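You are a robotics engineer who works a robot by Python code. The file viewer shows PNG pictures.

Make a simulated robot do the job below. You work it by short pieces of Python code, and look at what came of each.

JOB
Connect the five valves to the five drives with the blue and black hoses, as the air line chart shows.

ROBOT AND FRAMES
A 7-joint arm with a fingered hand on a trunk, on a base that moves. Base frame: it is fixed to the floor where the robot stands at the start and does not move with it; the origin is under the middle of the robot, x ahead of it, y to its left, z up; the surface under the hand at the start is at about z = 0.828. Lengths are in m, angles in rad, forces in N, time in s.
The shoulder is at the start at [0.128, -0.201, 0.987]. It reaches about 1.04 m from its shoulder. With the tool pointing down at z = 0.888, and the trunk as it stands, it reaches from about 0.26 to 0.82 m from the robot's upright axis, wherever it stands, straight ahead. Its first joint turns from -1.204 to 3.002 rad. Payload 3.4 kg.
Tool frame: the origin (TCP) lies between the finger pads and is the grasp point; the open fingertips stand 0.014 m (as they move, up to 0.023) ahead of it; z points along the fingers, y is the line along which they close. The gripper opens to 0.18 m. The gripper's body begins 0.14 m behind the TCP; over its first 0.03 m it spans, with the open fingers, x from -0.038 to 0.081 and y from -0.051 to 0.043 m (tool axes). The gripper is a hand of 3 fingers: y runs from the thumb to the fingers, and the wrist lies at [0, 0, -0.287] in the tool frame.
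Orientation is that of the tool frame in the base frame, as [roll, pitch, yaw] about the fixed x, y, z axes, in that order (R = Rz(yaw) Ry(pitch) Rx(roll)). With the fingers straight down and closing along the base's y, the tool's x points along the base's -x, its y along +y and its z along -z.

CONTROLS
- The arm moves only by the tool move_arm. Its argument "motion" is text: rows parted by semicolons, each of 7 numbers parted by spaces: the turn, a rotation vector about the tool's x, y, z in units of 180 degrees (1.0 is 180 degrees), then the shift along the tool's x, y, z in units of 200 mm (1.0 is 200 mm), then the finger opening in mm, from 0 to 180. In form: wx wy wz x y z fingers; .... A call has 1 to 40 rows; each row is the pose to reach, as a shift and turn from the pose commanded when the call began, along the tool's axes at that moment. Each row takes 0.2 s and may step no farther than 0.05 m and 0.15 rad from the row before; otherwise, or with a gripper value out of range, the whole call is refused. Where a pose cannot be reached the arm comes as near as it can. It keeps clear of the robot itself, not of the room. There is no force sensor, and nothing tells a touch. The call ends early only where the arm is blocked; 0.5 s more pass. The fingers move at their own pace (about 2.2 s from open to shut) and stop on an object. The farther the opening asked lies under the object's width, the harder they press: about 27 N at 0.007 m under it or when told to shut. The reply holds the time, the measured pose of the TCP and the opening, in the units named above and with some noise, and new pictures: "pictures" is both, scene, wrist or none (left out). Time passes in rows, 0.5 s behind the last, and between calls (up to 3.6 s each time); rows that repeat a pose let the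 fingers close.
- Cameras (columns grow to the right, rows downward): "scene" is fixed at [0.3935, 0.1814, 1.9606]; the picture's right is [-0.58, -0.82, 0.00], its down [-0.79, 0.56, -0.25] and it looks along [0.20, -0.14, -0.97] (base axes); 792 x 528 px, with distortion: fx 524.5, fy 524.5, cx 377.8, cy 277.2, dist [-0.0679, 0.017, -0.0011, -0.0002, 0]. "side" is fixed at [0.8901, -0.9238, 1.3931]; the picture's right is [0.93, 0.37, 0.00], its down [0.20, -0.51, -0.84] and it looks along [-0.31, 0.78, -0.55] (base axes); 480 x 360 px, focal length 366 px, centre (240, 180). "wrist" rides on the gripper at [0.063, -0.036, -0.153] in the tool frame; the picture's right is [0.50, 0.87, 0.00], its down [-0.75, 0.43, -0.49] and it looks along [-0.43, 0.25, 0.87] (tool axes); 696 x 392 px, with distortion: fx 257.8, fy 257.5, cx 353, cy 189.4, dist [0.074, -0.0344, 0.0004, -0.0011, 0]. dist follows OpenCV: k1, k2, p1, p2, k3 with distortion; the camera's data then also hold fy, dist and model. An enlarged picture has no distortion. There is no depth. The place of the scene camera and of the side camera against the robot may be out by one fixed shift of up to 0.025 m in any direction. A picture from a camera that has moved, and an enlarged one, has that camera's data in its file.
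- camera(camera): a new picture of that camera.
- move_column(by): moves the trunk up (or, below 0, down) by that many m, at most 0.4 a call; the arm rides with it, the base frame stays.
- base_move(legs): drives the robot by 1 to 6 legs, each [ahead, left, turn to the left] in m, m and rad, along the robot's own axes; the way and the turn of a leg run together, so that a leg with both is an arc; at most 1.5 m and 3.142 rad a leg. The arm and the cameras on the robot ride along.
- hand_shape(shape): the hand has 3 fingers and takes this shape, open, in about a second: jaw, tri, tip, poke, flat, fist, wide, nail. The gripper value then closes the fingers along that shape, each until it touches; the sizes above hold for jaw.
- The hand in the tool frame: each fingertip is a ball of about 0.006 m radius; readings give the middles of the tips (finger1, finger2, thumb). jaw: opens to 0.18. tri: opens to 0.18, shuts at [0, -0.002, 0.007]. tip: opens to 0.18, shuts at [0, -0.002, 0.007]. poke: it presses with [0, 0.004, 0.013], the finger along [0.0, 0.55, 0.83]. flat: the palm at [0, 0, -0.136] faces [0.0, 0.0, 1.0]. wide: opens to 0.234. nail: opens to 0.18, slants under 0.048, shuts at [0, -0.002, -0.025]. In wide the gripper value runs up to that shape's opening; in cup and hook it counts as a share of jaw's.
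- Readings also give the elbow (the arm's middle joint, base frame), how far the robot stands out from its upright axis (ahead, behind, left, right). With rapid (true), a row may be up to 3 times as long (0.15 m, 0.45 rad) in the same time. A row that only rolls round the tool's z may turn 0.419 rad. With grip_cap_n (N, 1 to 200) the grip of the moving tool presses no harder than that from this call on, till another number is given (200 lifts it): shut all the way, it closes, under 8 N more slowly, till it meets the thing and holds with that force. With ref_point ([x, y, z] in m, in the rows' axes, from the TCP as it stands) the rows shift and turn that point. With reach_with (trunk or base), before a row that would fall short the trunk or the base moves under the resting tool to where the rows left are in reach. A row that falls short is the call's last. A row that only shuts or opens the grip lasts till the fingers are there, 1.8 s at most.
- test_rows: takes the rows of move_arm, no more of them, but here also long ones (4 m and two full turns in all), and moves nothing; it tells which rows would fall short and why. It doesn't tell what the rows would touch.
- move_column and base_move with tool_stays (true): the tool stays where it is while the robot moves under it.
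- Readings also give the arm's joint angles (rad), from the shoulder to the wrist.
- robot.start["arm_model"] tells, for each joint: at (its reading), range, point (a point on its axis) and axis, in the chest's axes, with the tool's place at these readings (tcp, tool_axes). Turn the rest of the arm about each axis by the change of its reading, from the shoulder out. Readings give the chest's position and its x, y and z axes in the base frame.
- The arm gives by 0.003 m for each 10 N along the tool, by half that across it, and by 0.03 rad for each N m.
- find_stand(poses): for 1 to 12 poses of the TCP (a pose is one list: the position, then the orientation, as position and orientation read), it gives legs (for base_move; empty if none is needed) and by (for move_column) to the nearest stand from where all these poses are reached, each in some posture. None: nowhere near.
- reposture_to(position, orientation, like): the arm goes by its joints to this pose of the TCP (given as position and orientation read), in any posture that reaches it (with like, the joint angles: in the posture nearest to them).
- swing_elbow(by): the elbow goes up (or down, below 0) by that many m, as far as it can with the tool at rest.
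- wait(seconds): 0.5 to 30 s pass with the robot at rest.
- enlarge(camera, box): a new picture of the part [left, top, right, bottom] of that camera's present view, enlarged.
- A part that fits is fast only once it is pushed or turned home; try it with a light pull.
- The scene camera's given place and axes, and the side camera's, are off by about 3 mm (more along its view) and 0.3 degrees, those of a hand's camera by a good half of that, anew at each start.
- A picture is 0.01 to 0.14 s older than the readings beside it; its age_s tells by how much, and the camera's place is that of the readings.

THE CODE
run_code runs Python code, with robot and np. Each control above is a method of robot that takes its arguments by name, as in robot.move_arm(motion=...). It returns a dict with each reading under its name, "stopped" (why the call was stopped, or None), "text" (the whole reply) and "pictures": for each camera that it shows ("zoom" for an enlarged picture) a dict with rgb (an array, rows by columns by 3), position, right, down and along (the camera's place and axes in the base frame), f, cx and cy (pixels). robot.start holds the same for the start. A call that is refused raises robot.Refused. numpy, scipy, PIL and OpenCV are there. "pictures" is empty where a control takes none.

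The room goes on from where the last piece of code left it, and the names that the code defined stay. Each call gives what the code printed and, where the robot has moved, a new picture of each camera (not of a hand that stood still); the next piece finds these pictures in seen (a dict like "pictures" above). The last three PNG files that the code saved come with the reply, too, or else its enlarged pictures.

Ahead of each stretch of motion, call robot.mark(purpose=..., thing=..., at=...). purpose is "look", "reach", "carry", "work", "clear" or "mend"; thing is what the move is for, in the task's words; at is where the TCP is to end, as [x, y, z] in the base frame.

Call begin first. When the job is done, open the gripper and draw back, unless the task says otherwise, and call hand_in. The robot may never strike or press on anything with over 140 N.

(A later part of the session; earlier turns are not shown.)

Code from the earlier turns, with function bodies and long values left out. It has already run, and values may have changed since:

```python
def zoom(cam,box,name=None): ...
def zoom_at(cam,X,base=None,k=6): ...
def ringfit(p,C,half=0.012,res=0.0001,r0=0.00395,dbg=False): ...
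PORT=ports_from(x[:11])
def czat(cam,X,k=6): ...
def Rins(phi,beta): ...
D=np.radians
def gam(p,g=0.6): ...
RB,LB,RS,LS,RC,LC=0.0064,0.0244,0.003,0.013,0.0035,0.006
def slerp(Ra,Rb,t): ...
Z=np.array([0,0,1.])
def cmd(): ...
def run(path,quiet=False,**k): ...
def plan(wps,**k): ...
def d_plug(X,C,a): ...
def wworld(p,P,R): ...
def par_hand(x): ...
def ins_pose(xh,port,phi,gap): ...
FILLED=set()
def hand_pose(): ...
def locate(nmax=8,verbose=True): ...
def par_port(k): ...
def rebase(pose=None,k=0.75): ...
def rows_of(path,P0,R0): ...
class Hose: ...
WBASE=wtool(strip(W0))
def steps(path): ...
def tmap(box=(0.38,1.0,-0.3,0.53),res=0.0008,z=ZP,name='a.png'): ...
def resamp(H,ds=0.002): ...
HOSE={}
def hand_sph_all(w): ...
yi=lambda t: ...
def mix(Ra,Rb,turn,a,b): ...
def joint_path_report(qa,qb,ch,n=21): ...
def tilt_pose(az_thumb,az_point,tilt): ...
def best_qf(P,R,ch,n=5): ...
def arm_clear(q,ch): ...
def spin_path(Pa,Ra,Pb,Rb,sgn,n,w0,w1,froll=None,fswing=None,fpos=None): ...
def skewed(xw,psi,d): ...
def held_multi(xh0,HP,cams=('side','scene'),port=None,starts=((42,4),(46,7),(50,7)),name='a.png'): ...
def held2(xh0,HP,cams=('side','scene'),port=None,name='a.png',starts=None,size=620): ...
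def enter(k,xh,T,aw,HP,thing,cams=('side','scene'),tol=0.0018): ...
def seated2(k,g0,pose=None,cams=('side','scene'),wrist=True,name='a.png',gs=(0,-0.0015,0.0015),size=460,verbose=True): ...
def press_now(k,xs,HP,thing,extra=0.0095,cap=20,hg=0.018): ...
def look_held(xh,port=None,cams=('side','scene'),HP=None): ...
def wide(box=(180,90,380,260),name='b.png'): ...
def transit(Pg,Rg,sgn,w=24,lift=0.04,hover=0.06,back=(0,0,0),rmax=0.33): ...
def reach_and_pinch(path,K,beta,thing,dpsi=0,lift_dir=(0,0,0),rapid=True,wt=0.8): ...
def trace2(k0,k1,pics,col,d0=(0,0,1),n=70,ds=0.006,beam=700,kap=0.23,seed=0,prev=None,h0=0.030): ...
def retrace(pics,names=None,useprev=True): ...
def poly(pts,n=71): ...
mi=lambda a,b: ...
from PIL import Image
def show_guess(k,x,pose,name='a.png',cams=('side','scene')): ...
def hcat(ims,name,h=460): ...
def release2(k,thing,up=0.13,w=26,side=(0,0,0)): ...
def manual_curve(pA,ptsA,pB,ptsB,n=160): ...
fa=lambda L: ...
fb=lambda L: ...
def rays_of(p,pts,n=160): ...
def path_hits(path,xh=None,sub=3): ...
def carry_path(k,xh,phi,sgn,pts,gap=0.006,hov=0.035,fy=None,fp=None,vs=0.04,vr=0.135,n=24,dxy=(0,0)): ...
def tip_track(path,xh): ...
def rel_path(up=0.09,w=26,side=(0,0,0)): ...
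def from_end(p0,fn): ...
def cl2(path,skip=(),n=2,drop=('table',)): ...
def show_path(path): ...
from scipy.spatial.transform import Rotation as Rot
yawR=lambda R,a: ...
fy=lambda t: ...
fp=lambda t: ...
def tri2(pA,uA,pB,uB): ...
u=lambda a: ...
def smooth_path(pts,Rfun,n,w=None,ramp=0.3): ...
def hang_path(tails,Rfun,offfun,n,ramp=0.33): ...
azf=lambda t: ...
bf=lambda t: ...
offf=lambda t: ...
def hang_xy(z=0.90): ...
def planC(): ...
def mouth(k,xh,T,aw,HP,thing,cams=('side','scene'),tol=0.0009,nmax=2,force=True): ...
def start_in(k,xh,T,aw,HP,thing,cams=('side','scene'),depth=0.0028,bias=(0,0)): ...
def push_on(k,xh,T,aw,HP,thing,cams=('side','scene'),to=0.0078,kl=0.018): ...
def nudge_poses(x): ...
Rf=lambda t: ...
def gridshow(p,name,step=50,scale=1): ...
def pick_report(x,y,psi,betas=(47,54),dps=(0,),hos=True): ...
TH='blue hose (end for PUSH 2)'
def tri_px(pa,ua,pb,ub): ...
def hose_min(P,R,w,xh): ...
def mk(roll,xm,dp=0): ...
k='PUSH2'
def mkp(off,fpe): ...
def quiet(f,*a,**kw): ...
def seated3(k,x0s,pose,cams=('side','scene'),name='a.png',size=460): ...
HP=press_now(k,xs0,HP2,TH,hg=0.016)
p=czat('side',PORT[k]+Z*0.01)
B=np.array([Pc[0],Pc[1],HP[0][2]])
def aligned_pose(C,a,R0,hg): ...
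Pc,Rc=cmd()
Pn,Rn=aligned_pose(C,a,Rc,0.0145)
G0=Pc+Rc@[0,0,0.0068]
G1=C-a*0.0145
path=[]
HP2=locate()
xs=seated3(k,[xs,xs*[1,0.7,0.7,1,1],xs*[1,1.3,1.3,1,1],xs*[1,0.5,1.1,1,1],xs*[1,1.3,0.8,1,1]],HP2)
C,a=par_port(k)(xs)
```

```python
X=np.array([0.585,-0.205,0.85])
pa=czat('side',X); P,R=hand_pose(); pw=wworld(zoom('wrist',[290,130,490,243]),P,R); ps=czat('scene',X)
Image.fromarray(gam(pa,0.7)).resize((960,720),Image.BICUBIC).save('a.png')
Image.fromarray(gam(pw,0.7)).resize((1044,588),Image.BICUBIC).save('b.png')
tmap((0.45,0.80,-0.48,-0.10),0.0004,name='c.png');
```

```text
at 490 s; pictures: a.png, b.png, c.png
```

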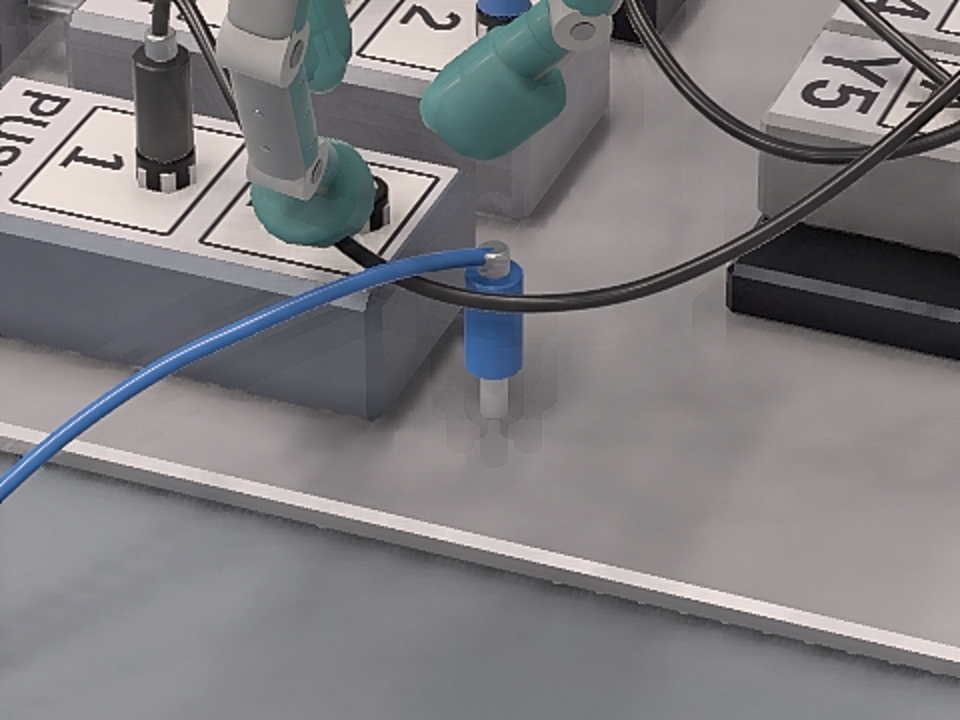

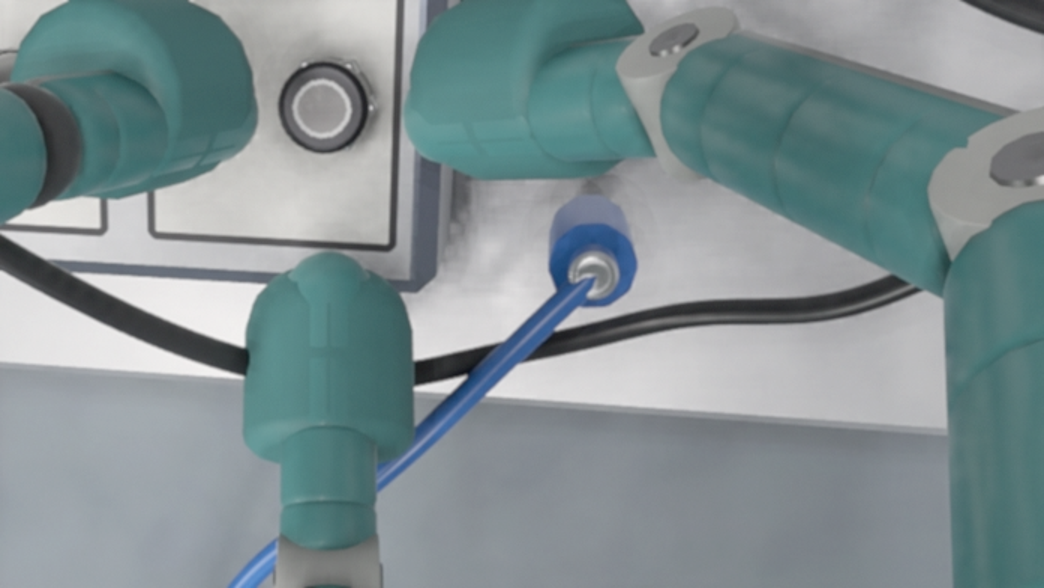

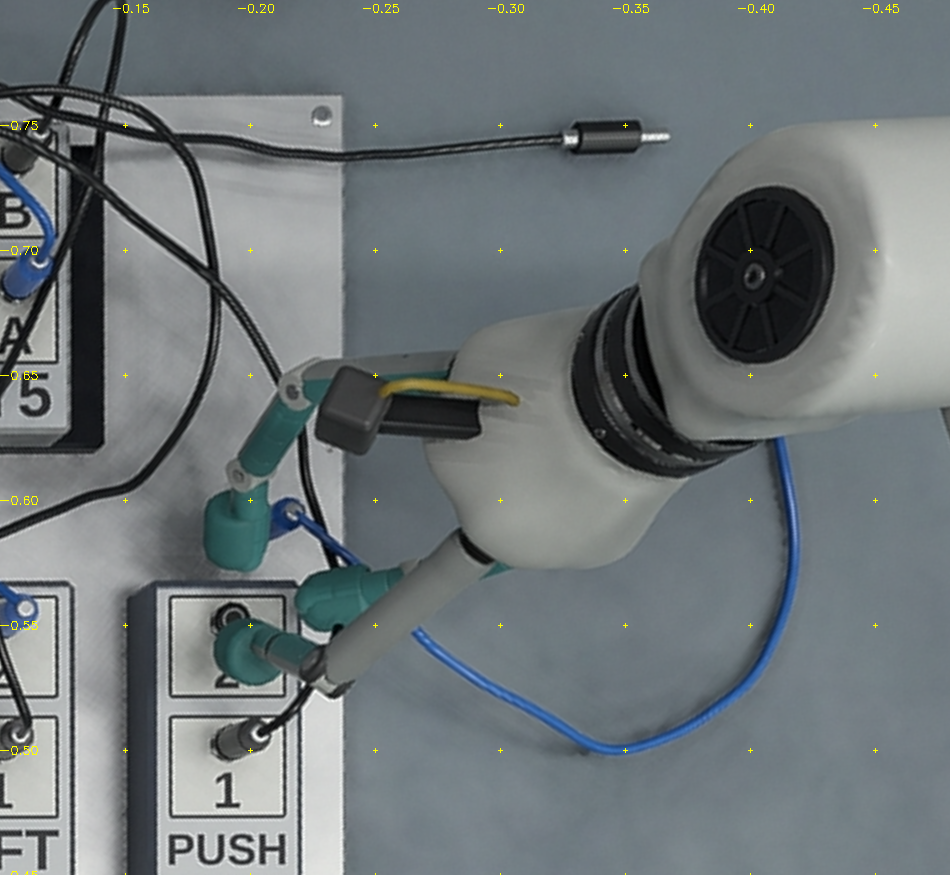

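```python
PORT['tmp']=np.array([0.586,-0.198,0.828])
HP=hand_pose()
xs=seated3('tmp',[(0.013,0,0,ox,oy) for ox in (-0.004,0,0.004) for oy in (-0.006,-0.002,0.002,0.006)],HP)
C,a=par_port('tmp')(xs); print('C',C,'tip',C+a*LS,a); CA,aA=C,a
del PORT['tmp']
```

```text
tmp gap mm 12.1 tilt [ 0.007 -0.012] off [-2.9  5.7] ['side', 'scene'] [(78, 66), (13, 1), (31, 4)] others [(56, [0.012, 0.007, -0.012]), (52, [0.013, 0.018, -0.017]), (18, [0.013, 0.054, -0.01]), (18, [0.012, -0.057, -0.005])]
C [ 0.583  -0.1921  0.8401] tip [ 0.5831 -0.1923  0.8271] [ 0.0073 -0.0125 -0.9999]
at 490 s; pictures: a.png
```

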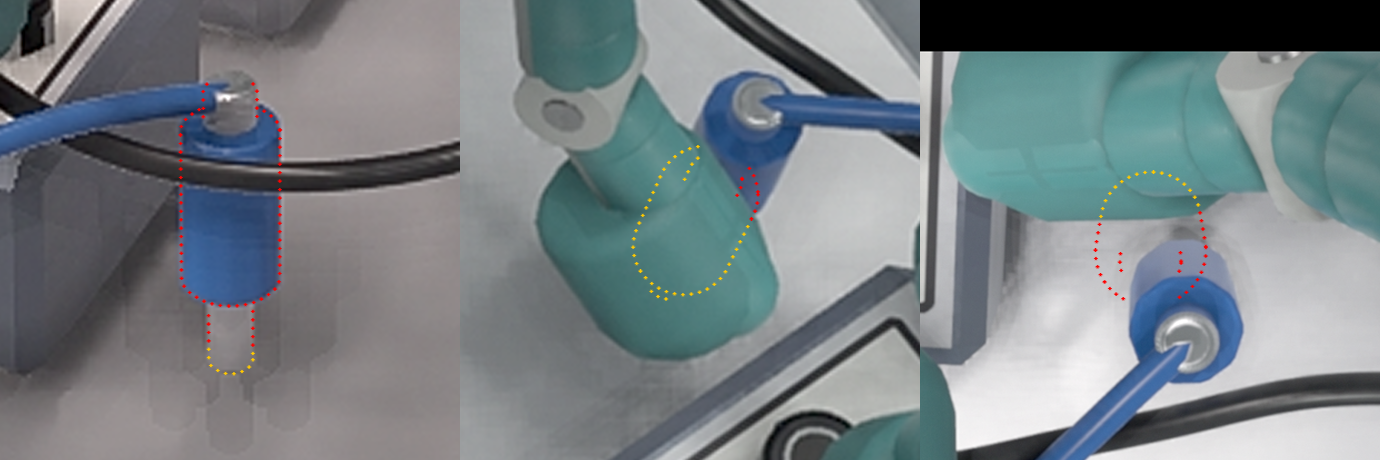

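```python
Xc,res_=tri_px(pa,np.array([494,250])/2,pw,np.array([593,272])/1.5); print(Xc,res_)
PORT['tmp']=np.array([Xc[0],Xc[1],Xc[2]-0.043])
xs=seated3('tmp',[(0.013+dz,0,0,ox,oy) for ox in (-0.001,0.001) for oy in (-0.001,0.001) for dz in (-0.001,0.001)],HP)
C,a=par_port('tmp')(xs); print('C',C,'tip',C+a*LS,a); CA,aA=C,a
del PORT['tmp']
Rr=manual_curve(pa,[(240,128),(215,131),(190,139),(160,151),(125,164),(75,189),(25,229)],pw,[(390,186),(365,210),(340,231),(305,267),(277,297),(255,322),(215,360)],n=60)
print(np.round(resamp(Rr,0.012),4))
K4=manual_curve(pa,[(172,121),(195,136),(230,148),(275,152),(330,142),(385,115)],pw,[(165,241),(277,248),(350,230),(440,210),(530,207),(612,190)],n=60)
print(np.round(resamp(K4,0.012),4))
```

```text
[ 0.5871 -0.1994  0.8753] [ 2.1873  0.1147 -1.0346  0.3075]
tmp gap mm 12.3 tilt [-0.005  0.017] off [-1.9  1.6] ['side', 'scene'] [(74, 56), (34, 18), (50, 19)] others [(74, [0.012, -0.005, 0.017]), (71, [0.012, -0.021, 0.059]), (64, [0.014, 0.0, -0.009]), (49, [0.013, -0.007, 0.002])]
C [ 0.5853 -0.1979  0.8446] tip [ 0.5852 -0.1977  0.8316] [-0.0051  0.0167 -0.9998]
mean miss mm 6.079158416092248 len 0.09500175192513806
[[ 0.5845 -0.202   0.8747]
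 [ 0.5766 -0.2107  0.8767]
 [ 0.5689 -0.2199  0.8765]
 [ 0.5618 -0.2295  0.8757]
 [ 0.5545 -0.239   0.875 ]
 [ 0.5468 -0.2472  0.8712]
 [ 0.5402 -0.2536  0.8635]
 [ 0.5345 -0.2597  0.8549]]
mean miss mm 3.44888182794684 len 0.09668377660969754
[[ 0.5486 -0.2128  0.8792]
 [ 0.5603 -0.2149  0.878 ]
 [ 0.5713 -0.214   0.8736]
 [ 0.5824 -0.2111  0.8701]
 [ 0.5939 -0.2079  0.869 ]
 [ 0.6056 -0.2055  0.8704]
 [ 0.6168 -0.203   0.8738]
 [ 0.6273 -0.1989  0.8779]
 [ 0.6354 -0.1936  0.8848]]
at 490 s; pictures: a.png
```

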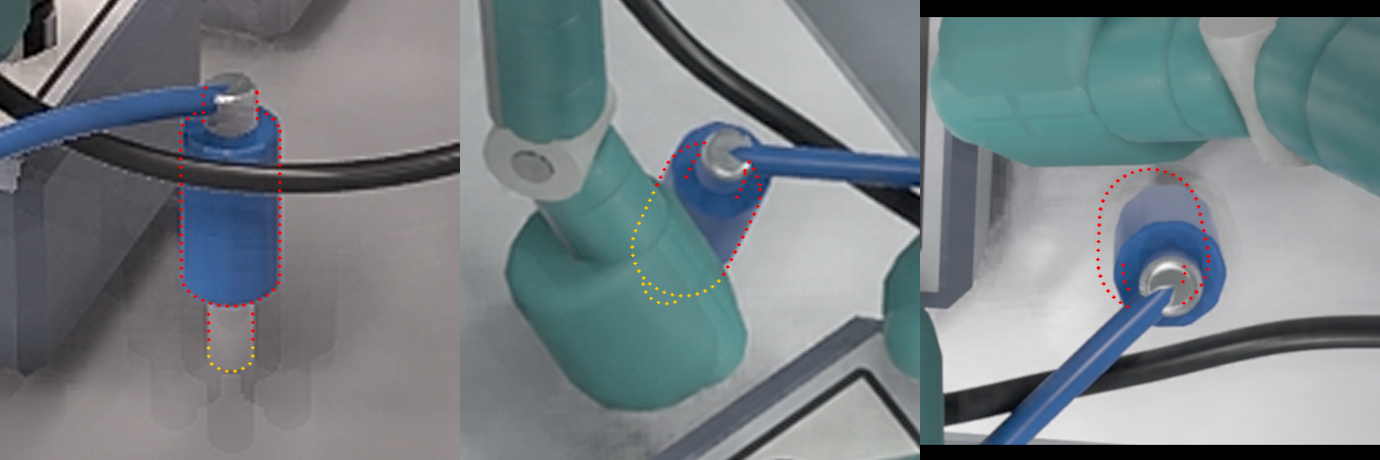

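```python
rebase(k=0.85); Pc,Rc=cmd(); Ru=Rins(D(80),0)
Ph=np.array([0.589,-0.182,0.925])
wps=[(Pc+np.array([0.001,0.006,0.016]),slerp(Rc,Ru,0.12),23,0.6),(Ph,Ru,21,0.9)]
path=plan(wps,vr=0.14,blend=0.6); print(len(path),steps(path).max(0),cl2(path,skip=(k,),n=3))
HOSE['k4l']=K4; HOSE['Rl']=Rr; k4_old=HOSE.pop('k4'); path_hits(path)
t_=robot.test_rows(motion=rows_of(path,*cmd()))['text']; print(t_[:100])
robot.mark(purpose='mend',thing=TH,at=[0.586,-0.199,0.87])
r=run(path)
X=np.array([0.585,-0.2,0.86])
pa=czat('side',X); HP=locate(); P,R=HP; pw=wworld(zoom('wrist',[270,110,470,223]),P,R)
Image.fromarray(gam(pa,0.7)).resize((960,720),Image.BICUBIC).save('a.png')
Image.fromarray(gam(pw,0.7)).resize((1044,588),Image.BICUBIC).save('b.png')
```

```text
12 [0.0079 0.126  0.0307] [('PUSH1', 25), ('PUSH', 27), ('LIFT', 58)]
hose hits: [(np.float64(10.0), {'k3': (2, 'thm')}), (np.float64(10.3), {'k3': (-1, 'thm')}), (np.float64(10.7), {'k3': (-3, 'thm')}), (np.float64(11.0), {'k3': (-6, 'thm')}), (np.float64(11.3), {'k3': (-7, 'thm')}), (np.float64(11.7), {'k3': (-8, 'thm')}), (np.float64(12.0), {'k3': (-6, 'thm')})]
every row is in reach
fingertips at the last pose, as now bent (base frame): [[0.603, -0.193, 0.918]
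t 493.5 pos [0.588, -0.1808, 0.9241] ori [-3.142, 0.0, -0.177] w 0.0212 stopped None
 tips [[0.0137, 0.0096, 0.0072], [-0.0131, 0.0088, 0.0074], [-0.0002, -0.0171, 0.007]] 
 q [1.398, 1.257, -1.496, 1.627, -1.644, 1.466, -1.011] elbow [0.2712, -0.337, 1.2545] chest [0.1003, 0.2103, 1.2797]
 err mm [-1.   1.2 -0.9] cam [ 0.1  1.3 -1.9] rad [-0.0004  0.0001 -0.0025]
rings [('STOP1', [0.5, 0.5])] 
 corr [-0.4 -0.4 -0. ] [-0.0001  0.0001  0.0006] res 0.1
at 494 s; pictures: scene, wrist, side, a.png, b.png
```

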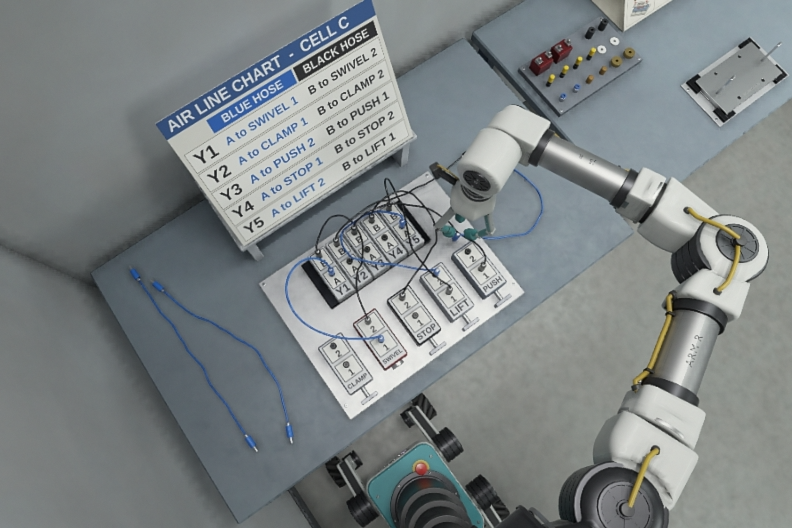

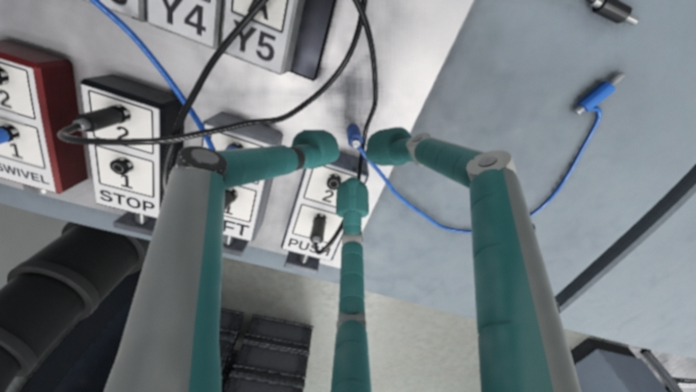

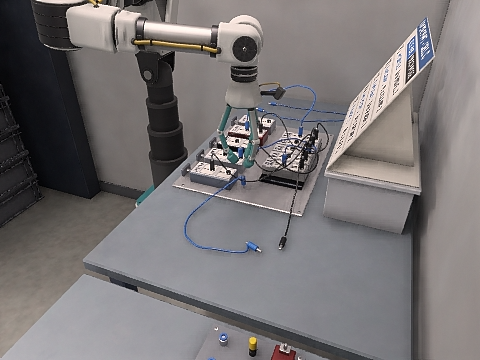

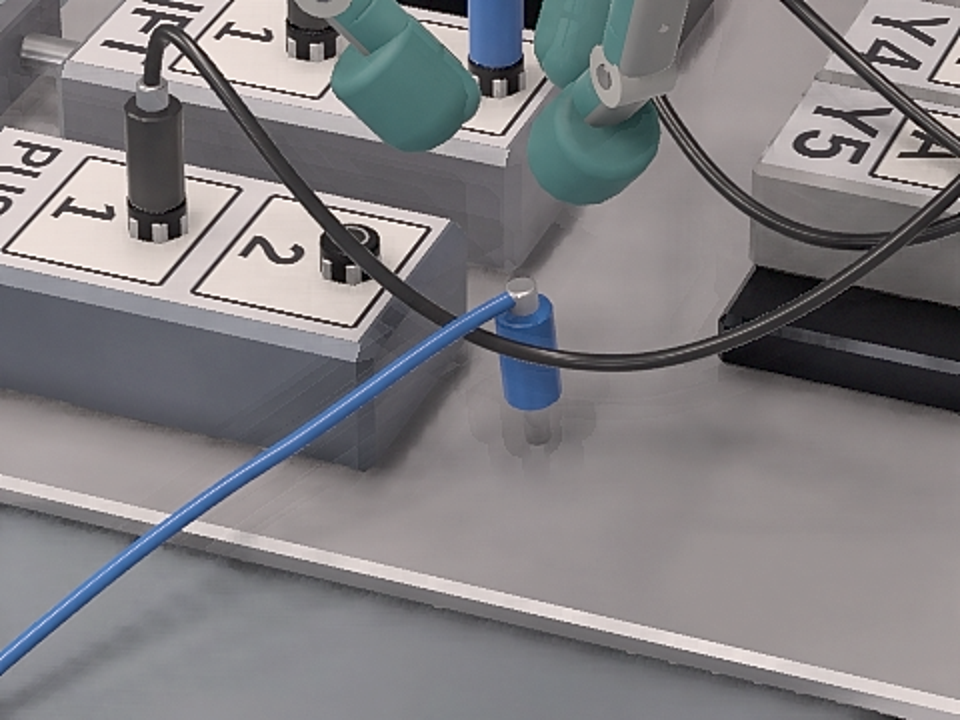

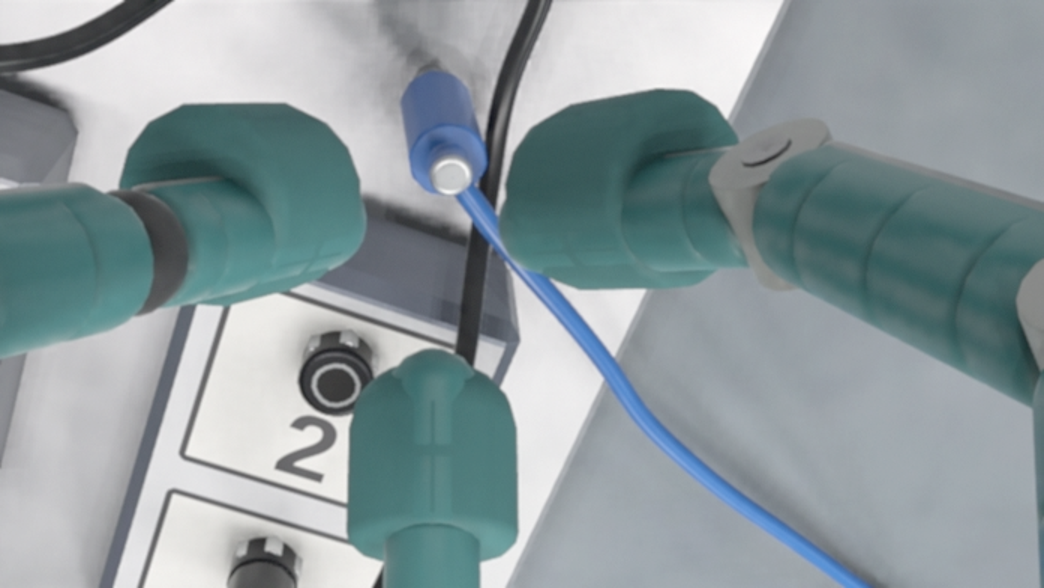

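```python
Xc,res_=tri_px(pa,np.array([521,288])/2,pw,np.array([451,173])/1.5); print(Xc,res_)
Xt,res_=tri_px(pa,np.array([537,438])/2,pw,np.array([430,70])/1.5); print(Xt,res_)
a0=(Xt-Xc)/np.linalg.norm(Xt-Xc); print(a0,np.linalg.norm(Xt-Xc))
PORT['tmp']=Xc+a0*0.043
xs=seated3('tmp',[(0.013+dz,a0[0]/-a0[2],a0[1]/-a0[2],ox,oy) for ox in (-0.0007,0.0007) for oy in (-0.0007,0.0007) for dz in (-0.001,0.0005)],HP)
C,a=par_port('tmp')(xs); print('C',C,'tip',C+a*LS,a); CA,aA=C,a
del PORT['tmp']
K4=manual_curve(pa,[(170,119),(195,142),(230,164),(270,178),(315,181),(365,170)],pw,[(310,245),(315,200),(322,155),(329,110),(338,55),(360,0)],n=60)
print(np.round(resamp(K4,0.012),4))
```

```text
[ 0.5885 -0.1848  0.8702] [-0.1991 -0.0845  0.0225 -0.1165]
[ 0.5917 -0.1798  0.8279] [ 2.1572  0.743  -0.2361  1.3726]
[ 0.0745  0.1177 -0.9902] 0.04272894601635747
tmp gap mm 13.6 tilt [0.063 0.112] off [-0.7 -0.3] ['side', 'scene'] [(76, 61), (43, 38), (58, 49)] others [(139, [0.014, 0.063, 0.112]), (137, [0.014, 0.061, 0.112]), (135, [0.014, 0.062, 0.111]), (135, [0.014, 0.061, 0.114])]
C [ 0.5901 -0.1816  0.8412] tip [ 0.5909 -0.1801  0.8283] [ 0.062   0.111  -0.9919]
mean miss mm 2.374926955584595 len 0.07988367174981921
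[[ 0.5568 -0.1981  0.8793]
 [ 0.5653 -0.1968  0.871 ]
 [ 0.5754 -0.195   0.8647]
 [ 0.5863 -0.193   0.8602]
 [ 0.5978 -0.1906  0.8581]
 [ 0.6097 -0.1893  0.8591]
 [ 0.6207 -0.1882  0.8636]]
at 494 s; pictures: a.png
```

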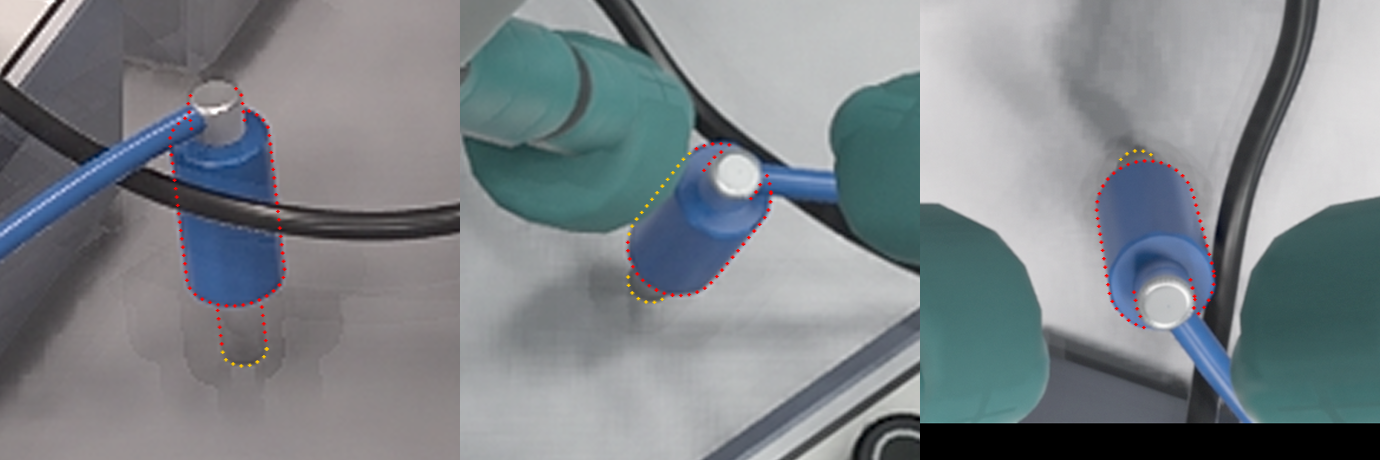

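```python
HOSE['k4l']=K4; HOSE.pop('Rl',None)
rebase(HP,k=0.85)
Pn,Rn=aligned_pose(CA,aA,Rins(D(90),0),0.018); o=u(D(101))*0.002; o=np.r_[o[:2],0]
wps=[(Pn+o*1.5-aA*0.028,Rn,22,0.7),(Pn+o-aA*0.012,Rn,22,0.3),(Pn+o*0.5,Rn,22,0.2)]
path=plan(wps,vr=0.14,blend=0.4); print(len(path),steps(path).max(0),cl2(path,skip=(k,),n=3)); path_hits(path)
for P_,R_,w_ in path:
    S,rr=hand_sph_all(w_); X=S@R_.T+P_; print(round(1000*(d_plug(X,CA,aA)-rr).min(),1),end=' ')
robot.mark(purpose='mend',thing=TH,at=list(map(float,Pn)))
r=run(path)
HP=locate()
PORT['tmp']=CA+aA*0.013
xs=seated3('tmp',[(0.013,aA[0]+dx,aA[1]+dy,0,0) for dx in (-0.08,0,0.08) for dy in (-0.1,0,0.1)],HP)
C,a=par_port('tmp')(xs); print('C',C,'tip',C+a*LS,a); del PORT['tmp']
print('plug in tool',1000*HP[1].T@(C-a*0.018-HP[0]),HP[1].T@a)
```

```text
6 [0.0129 0.0912 0.0537] [('PUSH', -2), ('board', 23), ('vbase', 39)]
hose hits: [(np.float64(0.3), {'k3': (-7, 'thm')}), (np.float64(0.7), {'k3': (-7, 'thm')}), (np.float64(1.0), {'k3': (-8, 'thm')}), (np.float64(1.3), {'k3': (-7, 'thp')}), (np.float64(1.7), {'k3': (-5, 'thp')}), (np.float64(2.0), {'k3': (-3, 'thp')}), (np.float64(2.3), {'k3': (-1, 'thp')}), (np.float64(2.7), {'k3': (1, 'thp')}), (np.float64(3.0), {'k3': (3, 'thp')}), (np.float64(3.3), {'k3': (4, 'thp'), 'k4l': (2, 'f2d')}), (np.float64(3.7), {'k4l': (0, 'f2d')}), (np.float64(4.0), {'k4l': (-3, 'f2t')}), (np.float64(4.3), {'k4l': (-5, 'f2t')}), (np.float64(4.7), {'k4l': (-7, 'f2t')}), (np.float64(5.0), {'k4l': (-6, 'f2d')}), (np.float64(5.3), {'k4l': (-6, 'f2d')}), (np.float64(5.7), {'k4l': (-5, 'f1t')}), (np.float64(6.0), {'k4l': (-6, 'f1t')})]
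33.2 21.4 10.8 5.2 3.7 4.0 t 495.3 pos [0.5897, -0.1833, 0.8689] ori [-3.04, -0.063, -0.004] w 0.0218 stopped None
 tips [[0.0137, 0.0096, 0.0072], [-0.0122, 0.0074, 0.006], [-0.0002, -0.0171, 0.007]] 
 q [1.271, 1.302, -1.508, 1.593, -1.588, 1.237, -1.281] elbow [0.2488, -0.3464, 1.24] chest [0.0999, 0.2103, 1.2797]
 err mm [1.3 0.1 3.1] cam [2.5 2.6 3.5] rad [-0.0098 -0.0009 -0.0012]
rings [('PUSH2', [1.1, 0.8]), ('STOP1', [0.8, 1.9])] 
 corr [-1.5 -0.9 -0.7] [-0.0011 -0.0004  0.001 ] res 0.1
tmp gap mm 12.8 tilt [0.01  0.141] off [ 0.2 -0.4] ['side', 'scene'] [(53, 39), (38, 28), (56, 32)] others [(85, [0.013, 0.01, 0.141]), (73, [0.013, -0.036, 0.241]), (50, [0.013, 0.085, 0.076]), (37, [0.014, 0.076, 0.008])]
C [ 0.591  -0.1823  0.841 ] tip [ 0.5912 -0.1805  0.8281] [ 0.0097  0.1397 -0.9901]
plug in tool [1.315  2.1765 9.6232] [-0.0535 -0.0398  0.9978]
at 495 s; pictures: scene, wrist, side, a.png
```

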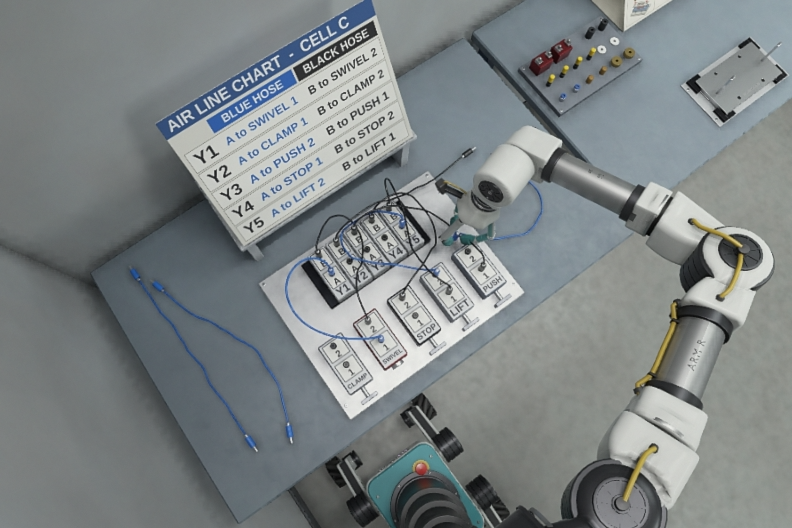

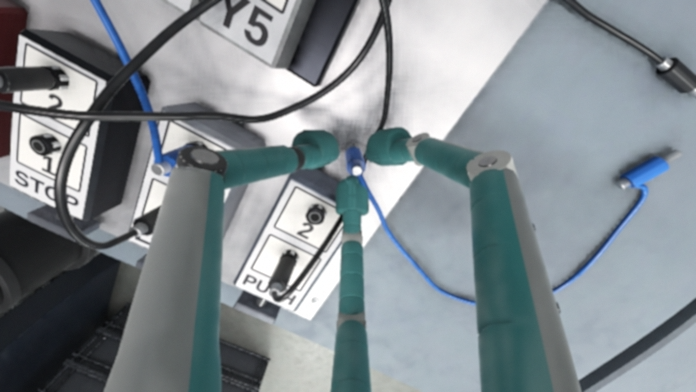

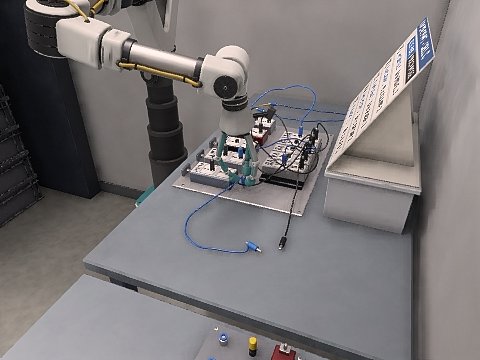

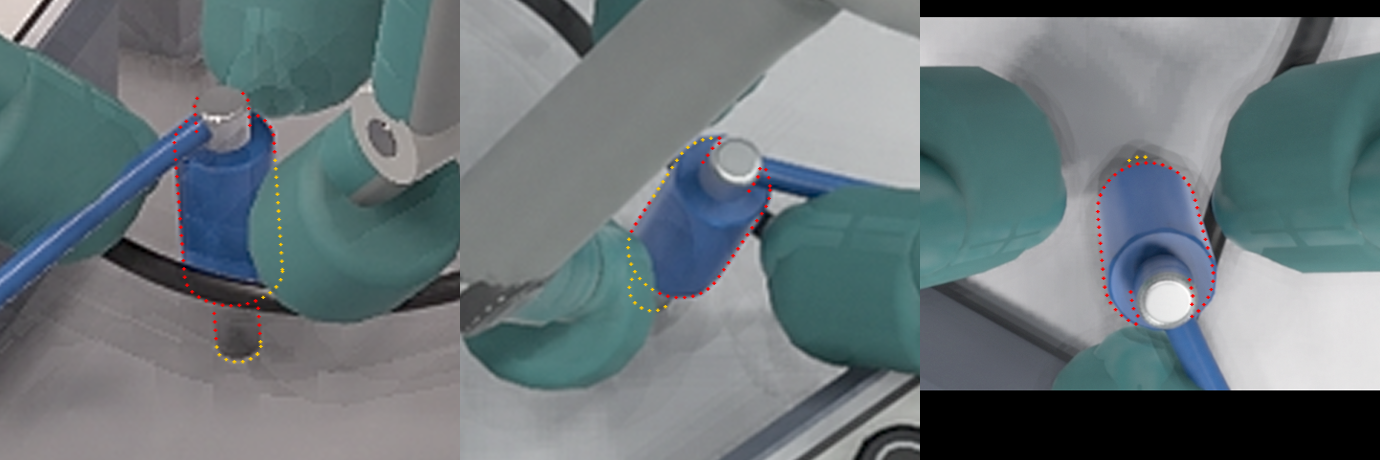

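```python
Pc,Rc=cmd()
Pn=C-a*0.0185-Rc@np.array([0,0,0.0068]); print(Pn,Pc)
robot.mark(purpose='mend',thing=TH,at=list(map(float,Pn)))
r=run([(Pn+Z*0.001,Rc,19),(Pn,Rc,8),(Pn,Rc,8)],grip_cap_n=6)
HP=locate()
PORT['tmp']=C+a*0.013
xs=seated3('tmp',[(0.013,Rc[0,2]+dx,Rc[1,2]+dy,0,0) for dx in (-0.06,0,0.06) for dy in (-0.06,0,0.06)],HP)
C,a=par_port('tmp')(xs); print('C',C,'tip',C+a*LS,a); del PORT['tmp']
print('plug in tool',1000*HP[1].T@(C-a*0.018-HP[0]),HP[1].T@a)
```

```text
[ 0.5904 -0.1857  0.866 ] [ 0.5884 -0.1834  0.8658]
t 496.4 pos [0.5915, -0.1859, 0.8682] ori [-3.038, -0.063, -0.003] w 0.0099 stopped None
 tips [[0.0103, 0.0055, 0.0071], [-0.0094, 0.0051, 0.0069], [-0.0001, -0.0097, 0.0073]] 
 q [1.269, 1.3, -1.506, 1.585, -1.585, 1.236, -1.29] elbow [0.2498, -0.3438, 1.2397] chest [0.0999, 0.2103, 1.2797]
 err mm [ 1.1 -0.2  2.2] cam [1.1 0.9 0.9] rad [-0.0078 -0.0009 -0.    ]
rings [('PUSH2', [1.0, 0.1]), ('STOP1', [0.3, 0.7])] 
 corr [-1.1 -0.1 -0.3] [-0.0016 -0.0005 -0.0008] res 0.3
tmp gap mm 12.7 tilt [0.02  0.065] off [ 1.3 -1.2] ['side', 'scene'] [(46, 29), (22, 10), (30, 11)] others [(36, [0.013, 0.02, 0.065]), (33, [0.012, 0.028, 0.031]), (30, [0.013, 0.026, 0.178]), (16, [0.013, 0.108, 0.015])]
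C [ 0.5922 -0.1825  0.8408] tip [ 0.5925 -0.1817  0.8278] [ 0.0202  0.0644 -0.9977]
plug in tool [ 0.799  -1.5106  8.8979] [-0.0434  0.0373  0.9984]
at 496 s; pictures: scene, wrist, side, a.png
```

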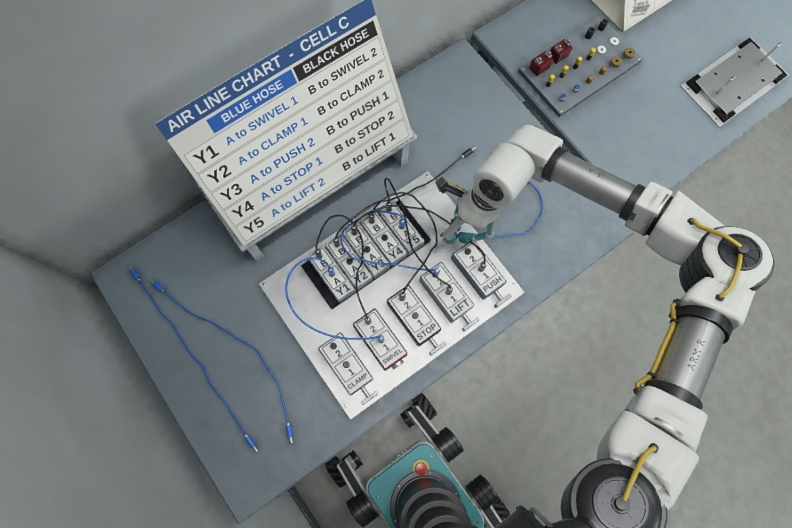

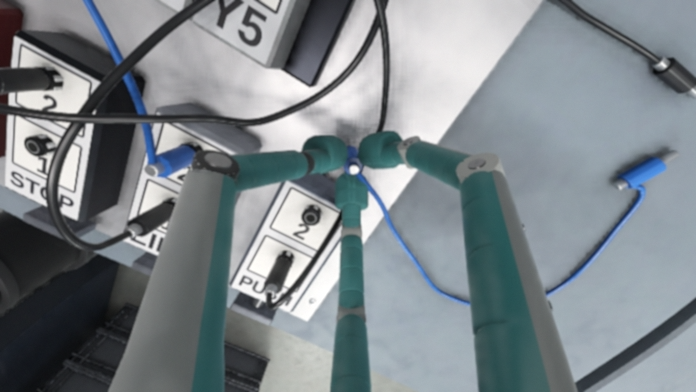

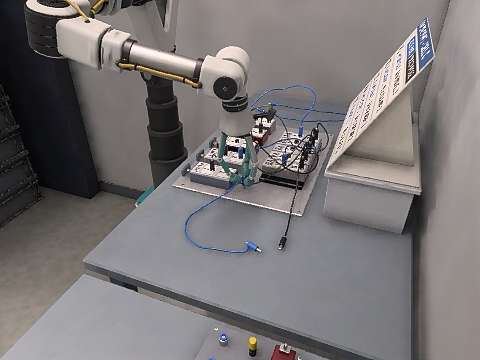

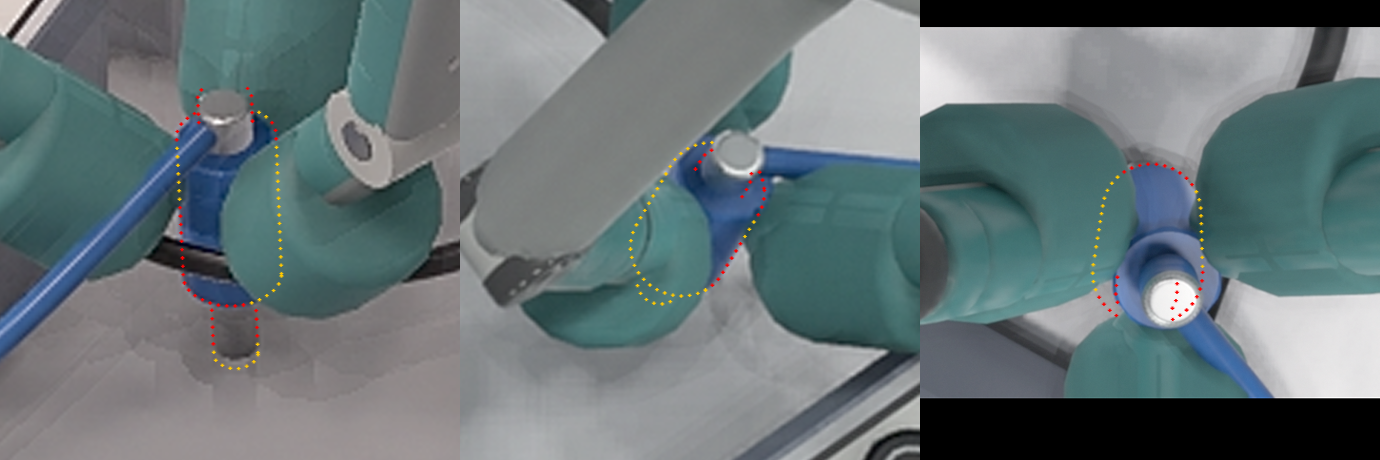

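```python
xh=np.array([0.0005,0.0,0.0068,0,0,0.020]); print(par_hand(xh))
Pi,Ri=ins_pose(xh,PORT[k],D(115),0.006); print(Pi)
Pc,Rc=cmd()
wps=[(Pc+Z*0.006,Rc,8,0.2),(Pc+Z*0.045+np.array([-0.002,0.002,0]),slerp(Rc,Ri,0.3),8,0.6),(Pi+np.array([0.02,0.003,0.012]),slerp(Rc,Ri,0.8),8,0.6),(Pi+Z*0.005,Ri,8,0.4),(Pi,Ri,8,0.3)]
path=plan(wps,vr=0.14,blend=0.4); print(len(path),steps(path).max(0),cl2(path[1:],skip=(k,),n=3))
Ch,ah=par_hand(xh); print(np.round([p[0]+p[1]@(Ch+ah*LS) for p in path],3))
robot.mark(purpose='carry',thing=TH,at=list(map(float,Pi)))
r=run(path)
HP=locate()
xh,T,aw,_=look_held(xh,k,HP=HP)
print(np.round(1000*(T-np.array(PORT[k])),2),aw)
```

```text
(array([0.0005, 0.    , 0.0268]), array([ 0., -0.,  1.]))
[ 0.5451 -0.1794  0.9162]
10 [0.0191 0.0798 0.0226] [('PUSH', 10), ('PUSH1', 29), ('board', 33)]
[[ 0.593 -0.181  0.829]
 [ 0.593 -0.181  0.835]
 [ 0.592 -0.181  0.854]
 [ 0.588 -0.18   0.871]
 [ 0.58  -0.178  0.878]
 [ 0.572 -0.177  0.884]
 [ 0.562 -0.176  0.887]
 [ 0.552 -0.178  0.883]
 [ 0.546 -0.179  0.879]
 [ 0.546 -0.179  0.876]]
t 499.0 pos [0.5457, -0.181, 0.916] ori [3.138, 0.006, 0.435] w 0.0096 stopped None
 tips [[0.0103, 0.006, 0.0071], [-0.0094, 0.0051, 0.0069], [-0.0001, -0.0097, 0.0073]] 
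 q [1.342, 1.344, -1.47, 1.763, -1.663, 1.45, -1.571] elbow [0.2382, -0.3495, 1.2551] chest [0.1, 0.2102, 1.2797]
 err mm [ 0.6 -1.6 -0.2] cam [ 1.9  1.4 -0.6] rad [-0.0058  0.0039 -0.0013]
rings [] 
 corr [0. 0. 0.] [0. 0. 0.] res None
in hand M [-0.1  4.9  7.2] beta -2.9 side -3.8 back 17.1 shift [ 0.3 -0.6 -0.5] ['side', 'scene'] [(41, 8), (65, 40), (0, 0)] 
 tip [ 0.5467 -0.1865  0.8791] axis [-0.0425 -0.0791 -0.996 ]
42 [-0.1  2.5  6.9] beta -1.3 side -3.9 back 17.9 [0.4 0.2 0.3] [(32, 12), (63, 42), (0, 0)] [ 0.5455 -0.184   0.8783] [-0.056 -0.055 -0.997]
36 [-0.   1.9  6.9] beta -2.6 side -3.5 back 18.2 [0.4 0.1 0.2] [(34, 13), (63, 37), (0, 0)] [ 0.5457 -0.1839  0.878 ] [-0.041 -0.073 -0.997]
36 [0.3 2.4 7. ] beta -3.0 side -3.5 back 18.4 [ 0.1 -0.1 -0.2] [(35, 13), (63, 37), (0, 0)] [ 0.5461 -0.1844  0.8779] [-0.038 -0.079 -0.996]
[-0.07 -4.78  7.85] [-0.0559 -0.0545 -0.9969]
at 499 s; pictures: scene, wrist, side, a.png
```

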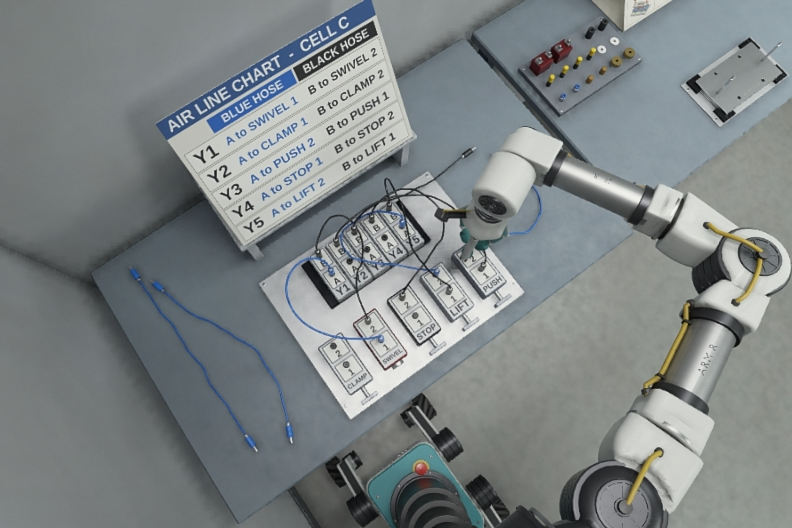

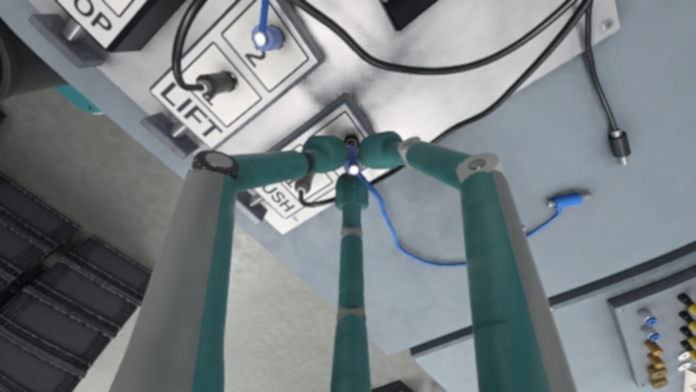

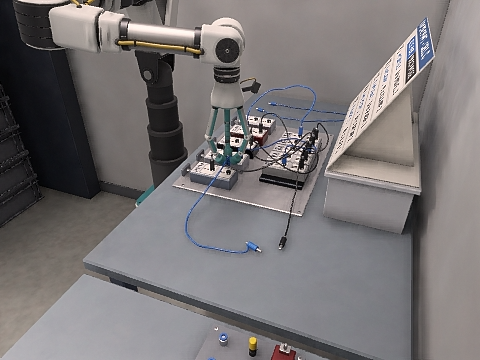

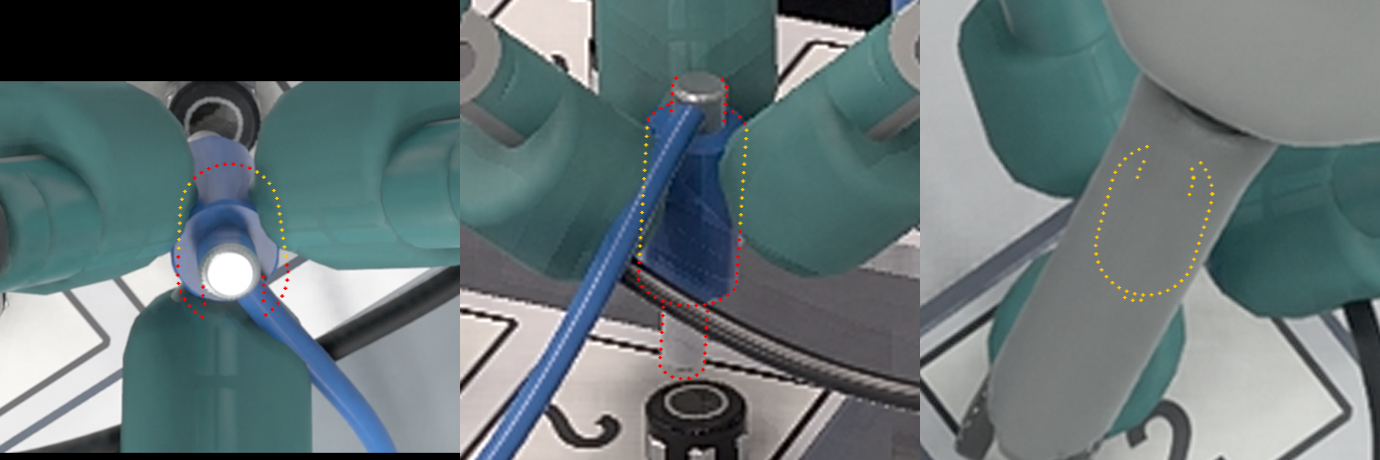

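```python
best=[]
for b0,s0 in ((0,0),(0.06,0),(0.06,-0.05),(0,-0.05),(0.1,-0.03)):
    best.append(quiet(held2,np.array([0.0003,0.0,0.0068,b0,s0,0.020]),HP,cams=('side',),starts=6,size=460,name=None)[0])
print(np.round(best,4))
xh,T,aw,_=held2(np.median(best,axis=0),HP,cams=('side',),starts=12,size=560)
print(np.round(1000*(T-np.array(PORT[k])),2),aw)
P,R=HP; p=wworld(zoom_at('wrist',PORT[k],wworld(WBASE,P,R)),P,R); X,s_=ringfit(p,PORT[k],half=0.013,res=0.00012); print(np.round((X-PORT[k])*1000,1),s_)
```

```text
[[ 0.0009  0.0002  0.0067  0.0387 -0.0121  0.0195]
 [ 0.0009  0.0001  0.0067  0.0388 -0.0155  0.0195]
 [ 0.0015  0.0005  0.0069  0.0537 -0.0592  0.0198]
 [ 0.0016  0.0004  0.0068  0.0513 -0.0615  0.0198]
 [ 0.0013  0.0004  0.0069  0.0921 -0.0387  0.0203]]
56 [1.5 0.5 6.9] beta 3.1 side -3.2 back 19.8 [-0.9 -0.2 -0.3] [(35, 26), (59, 39)] [ 0.5446 -0.1792  0.8767] [-0.077  0.02  -0.997]
53 [1.5 0.5 6.8] beta 3.0 side -3.2 back 19.7 [-0.9 -0.2 -0.2] [(34, 26), (59, 36)] [ 0.5446 -0.1792  0.8767] [-0.078  0.019 -0.997]
48 [1.5 0.5 6.9] beta 3.0 side -3.1 back 19.8 [-0.8 -0.2 -0.4] [(32, 23), (60, 35)] [ 0.5447 -0.1792  0.8767] [-0.075  0.018 -0.997]
[-0.95 -0.02  6.26] [-0.0766  0.0198 -0.9969]
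[0.8 0.4 0. ] 0.6018251180648804
at 499 s; pictures: a.png
```

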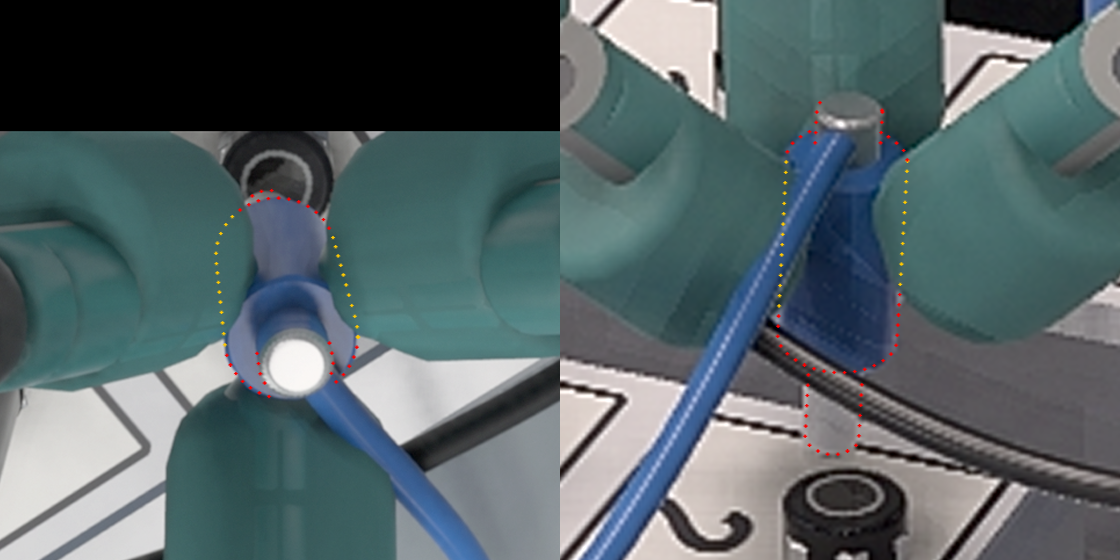

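```python
xh,T,aw,HP=mouth(k,xh,T+np.array([-0.0004,-0.0002,0]),aw,HP,TH,cams=('side',),nmax=1)
P,R=HP; p=wworld(zoom_at('wrist',PORT[k],wworld(WBASE,P,R)),P,R); X,s_=ringfit(p,PORT[k],half=0.013,res=0.00012); print(np.round((X-PORT[k])*1000,1),s_)
```

```text
t 499.8 pos [0.5445, -0.1792, 0.9115] ori [3.087, -0.06, 0.44] w 0.0096 stopped None
 tips [[0.0103, 0.006, 0.0071], [-0.0094, 0.0051, 0.0069], [-0.0001, -0.0097, 0.0073]] 
 q [1.328, 1.388, -1.468, 1.847, -1.723, 1.379, -1.527] elbow [0.2205, -0.3562, 1.258] chest [0.0999, 0.2102, 1.2797]
 err mm [ 1.1 -0.8  0.2] cam [1.5 1.1 0.5] rad [-0.0042 -0.0007  0.0019]
rings [] 
 corr [0. 0. 0.] [0. 0. 0.] res None
60 [1.8 0.2 6.8] beta 3.2 side -4.0 back 19.2 [-1.3  0.1 -0.1] [(35, 29), (61, 39)] [ 0.5462 -0.1786  0.873 ] [-0.009 -0.003 -1.   ]
56 [1.9 0.2 6.8] beta 2.5 side -3.8 back 19.1 [-1.4  0.  -0.2] [(31, 25), (61, 39)] [ 0.5465 -0.1789  0.8731] [-0.001 -0.013 -1.   ]
42 [1.4 0.5 6.9] beta 3.2 side -3.1 back 20.0 [-0.2 -0.1 -0.2] [(34, 28), (61, 26)] [ 0.5469 -0.1785  0.8722] [ 0.005  0.003 -1.   ]
at mouth [0.66 0.59 2.55] [-0.009 -0.003 -1.   ]
[3.1 4.5 0. ] 0.27471187710762024
at 500 s; pictures: scene, wrist, side, a.png
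```

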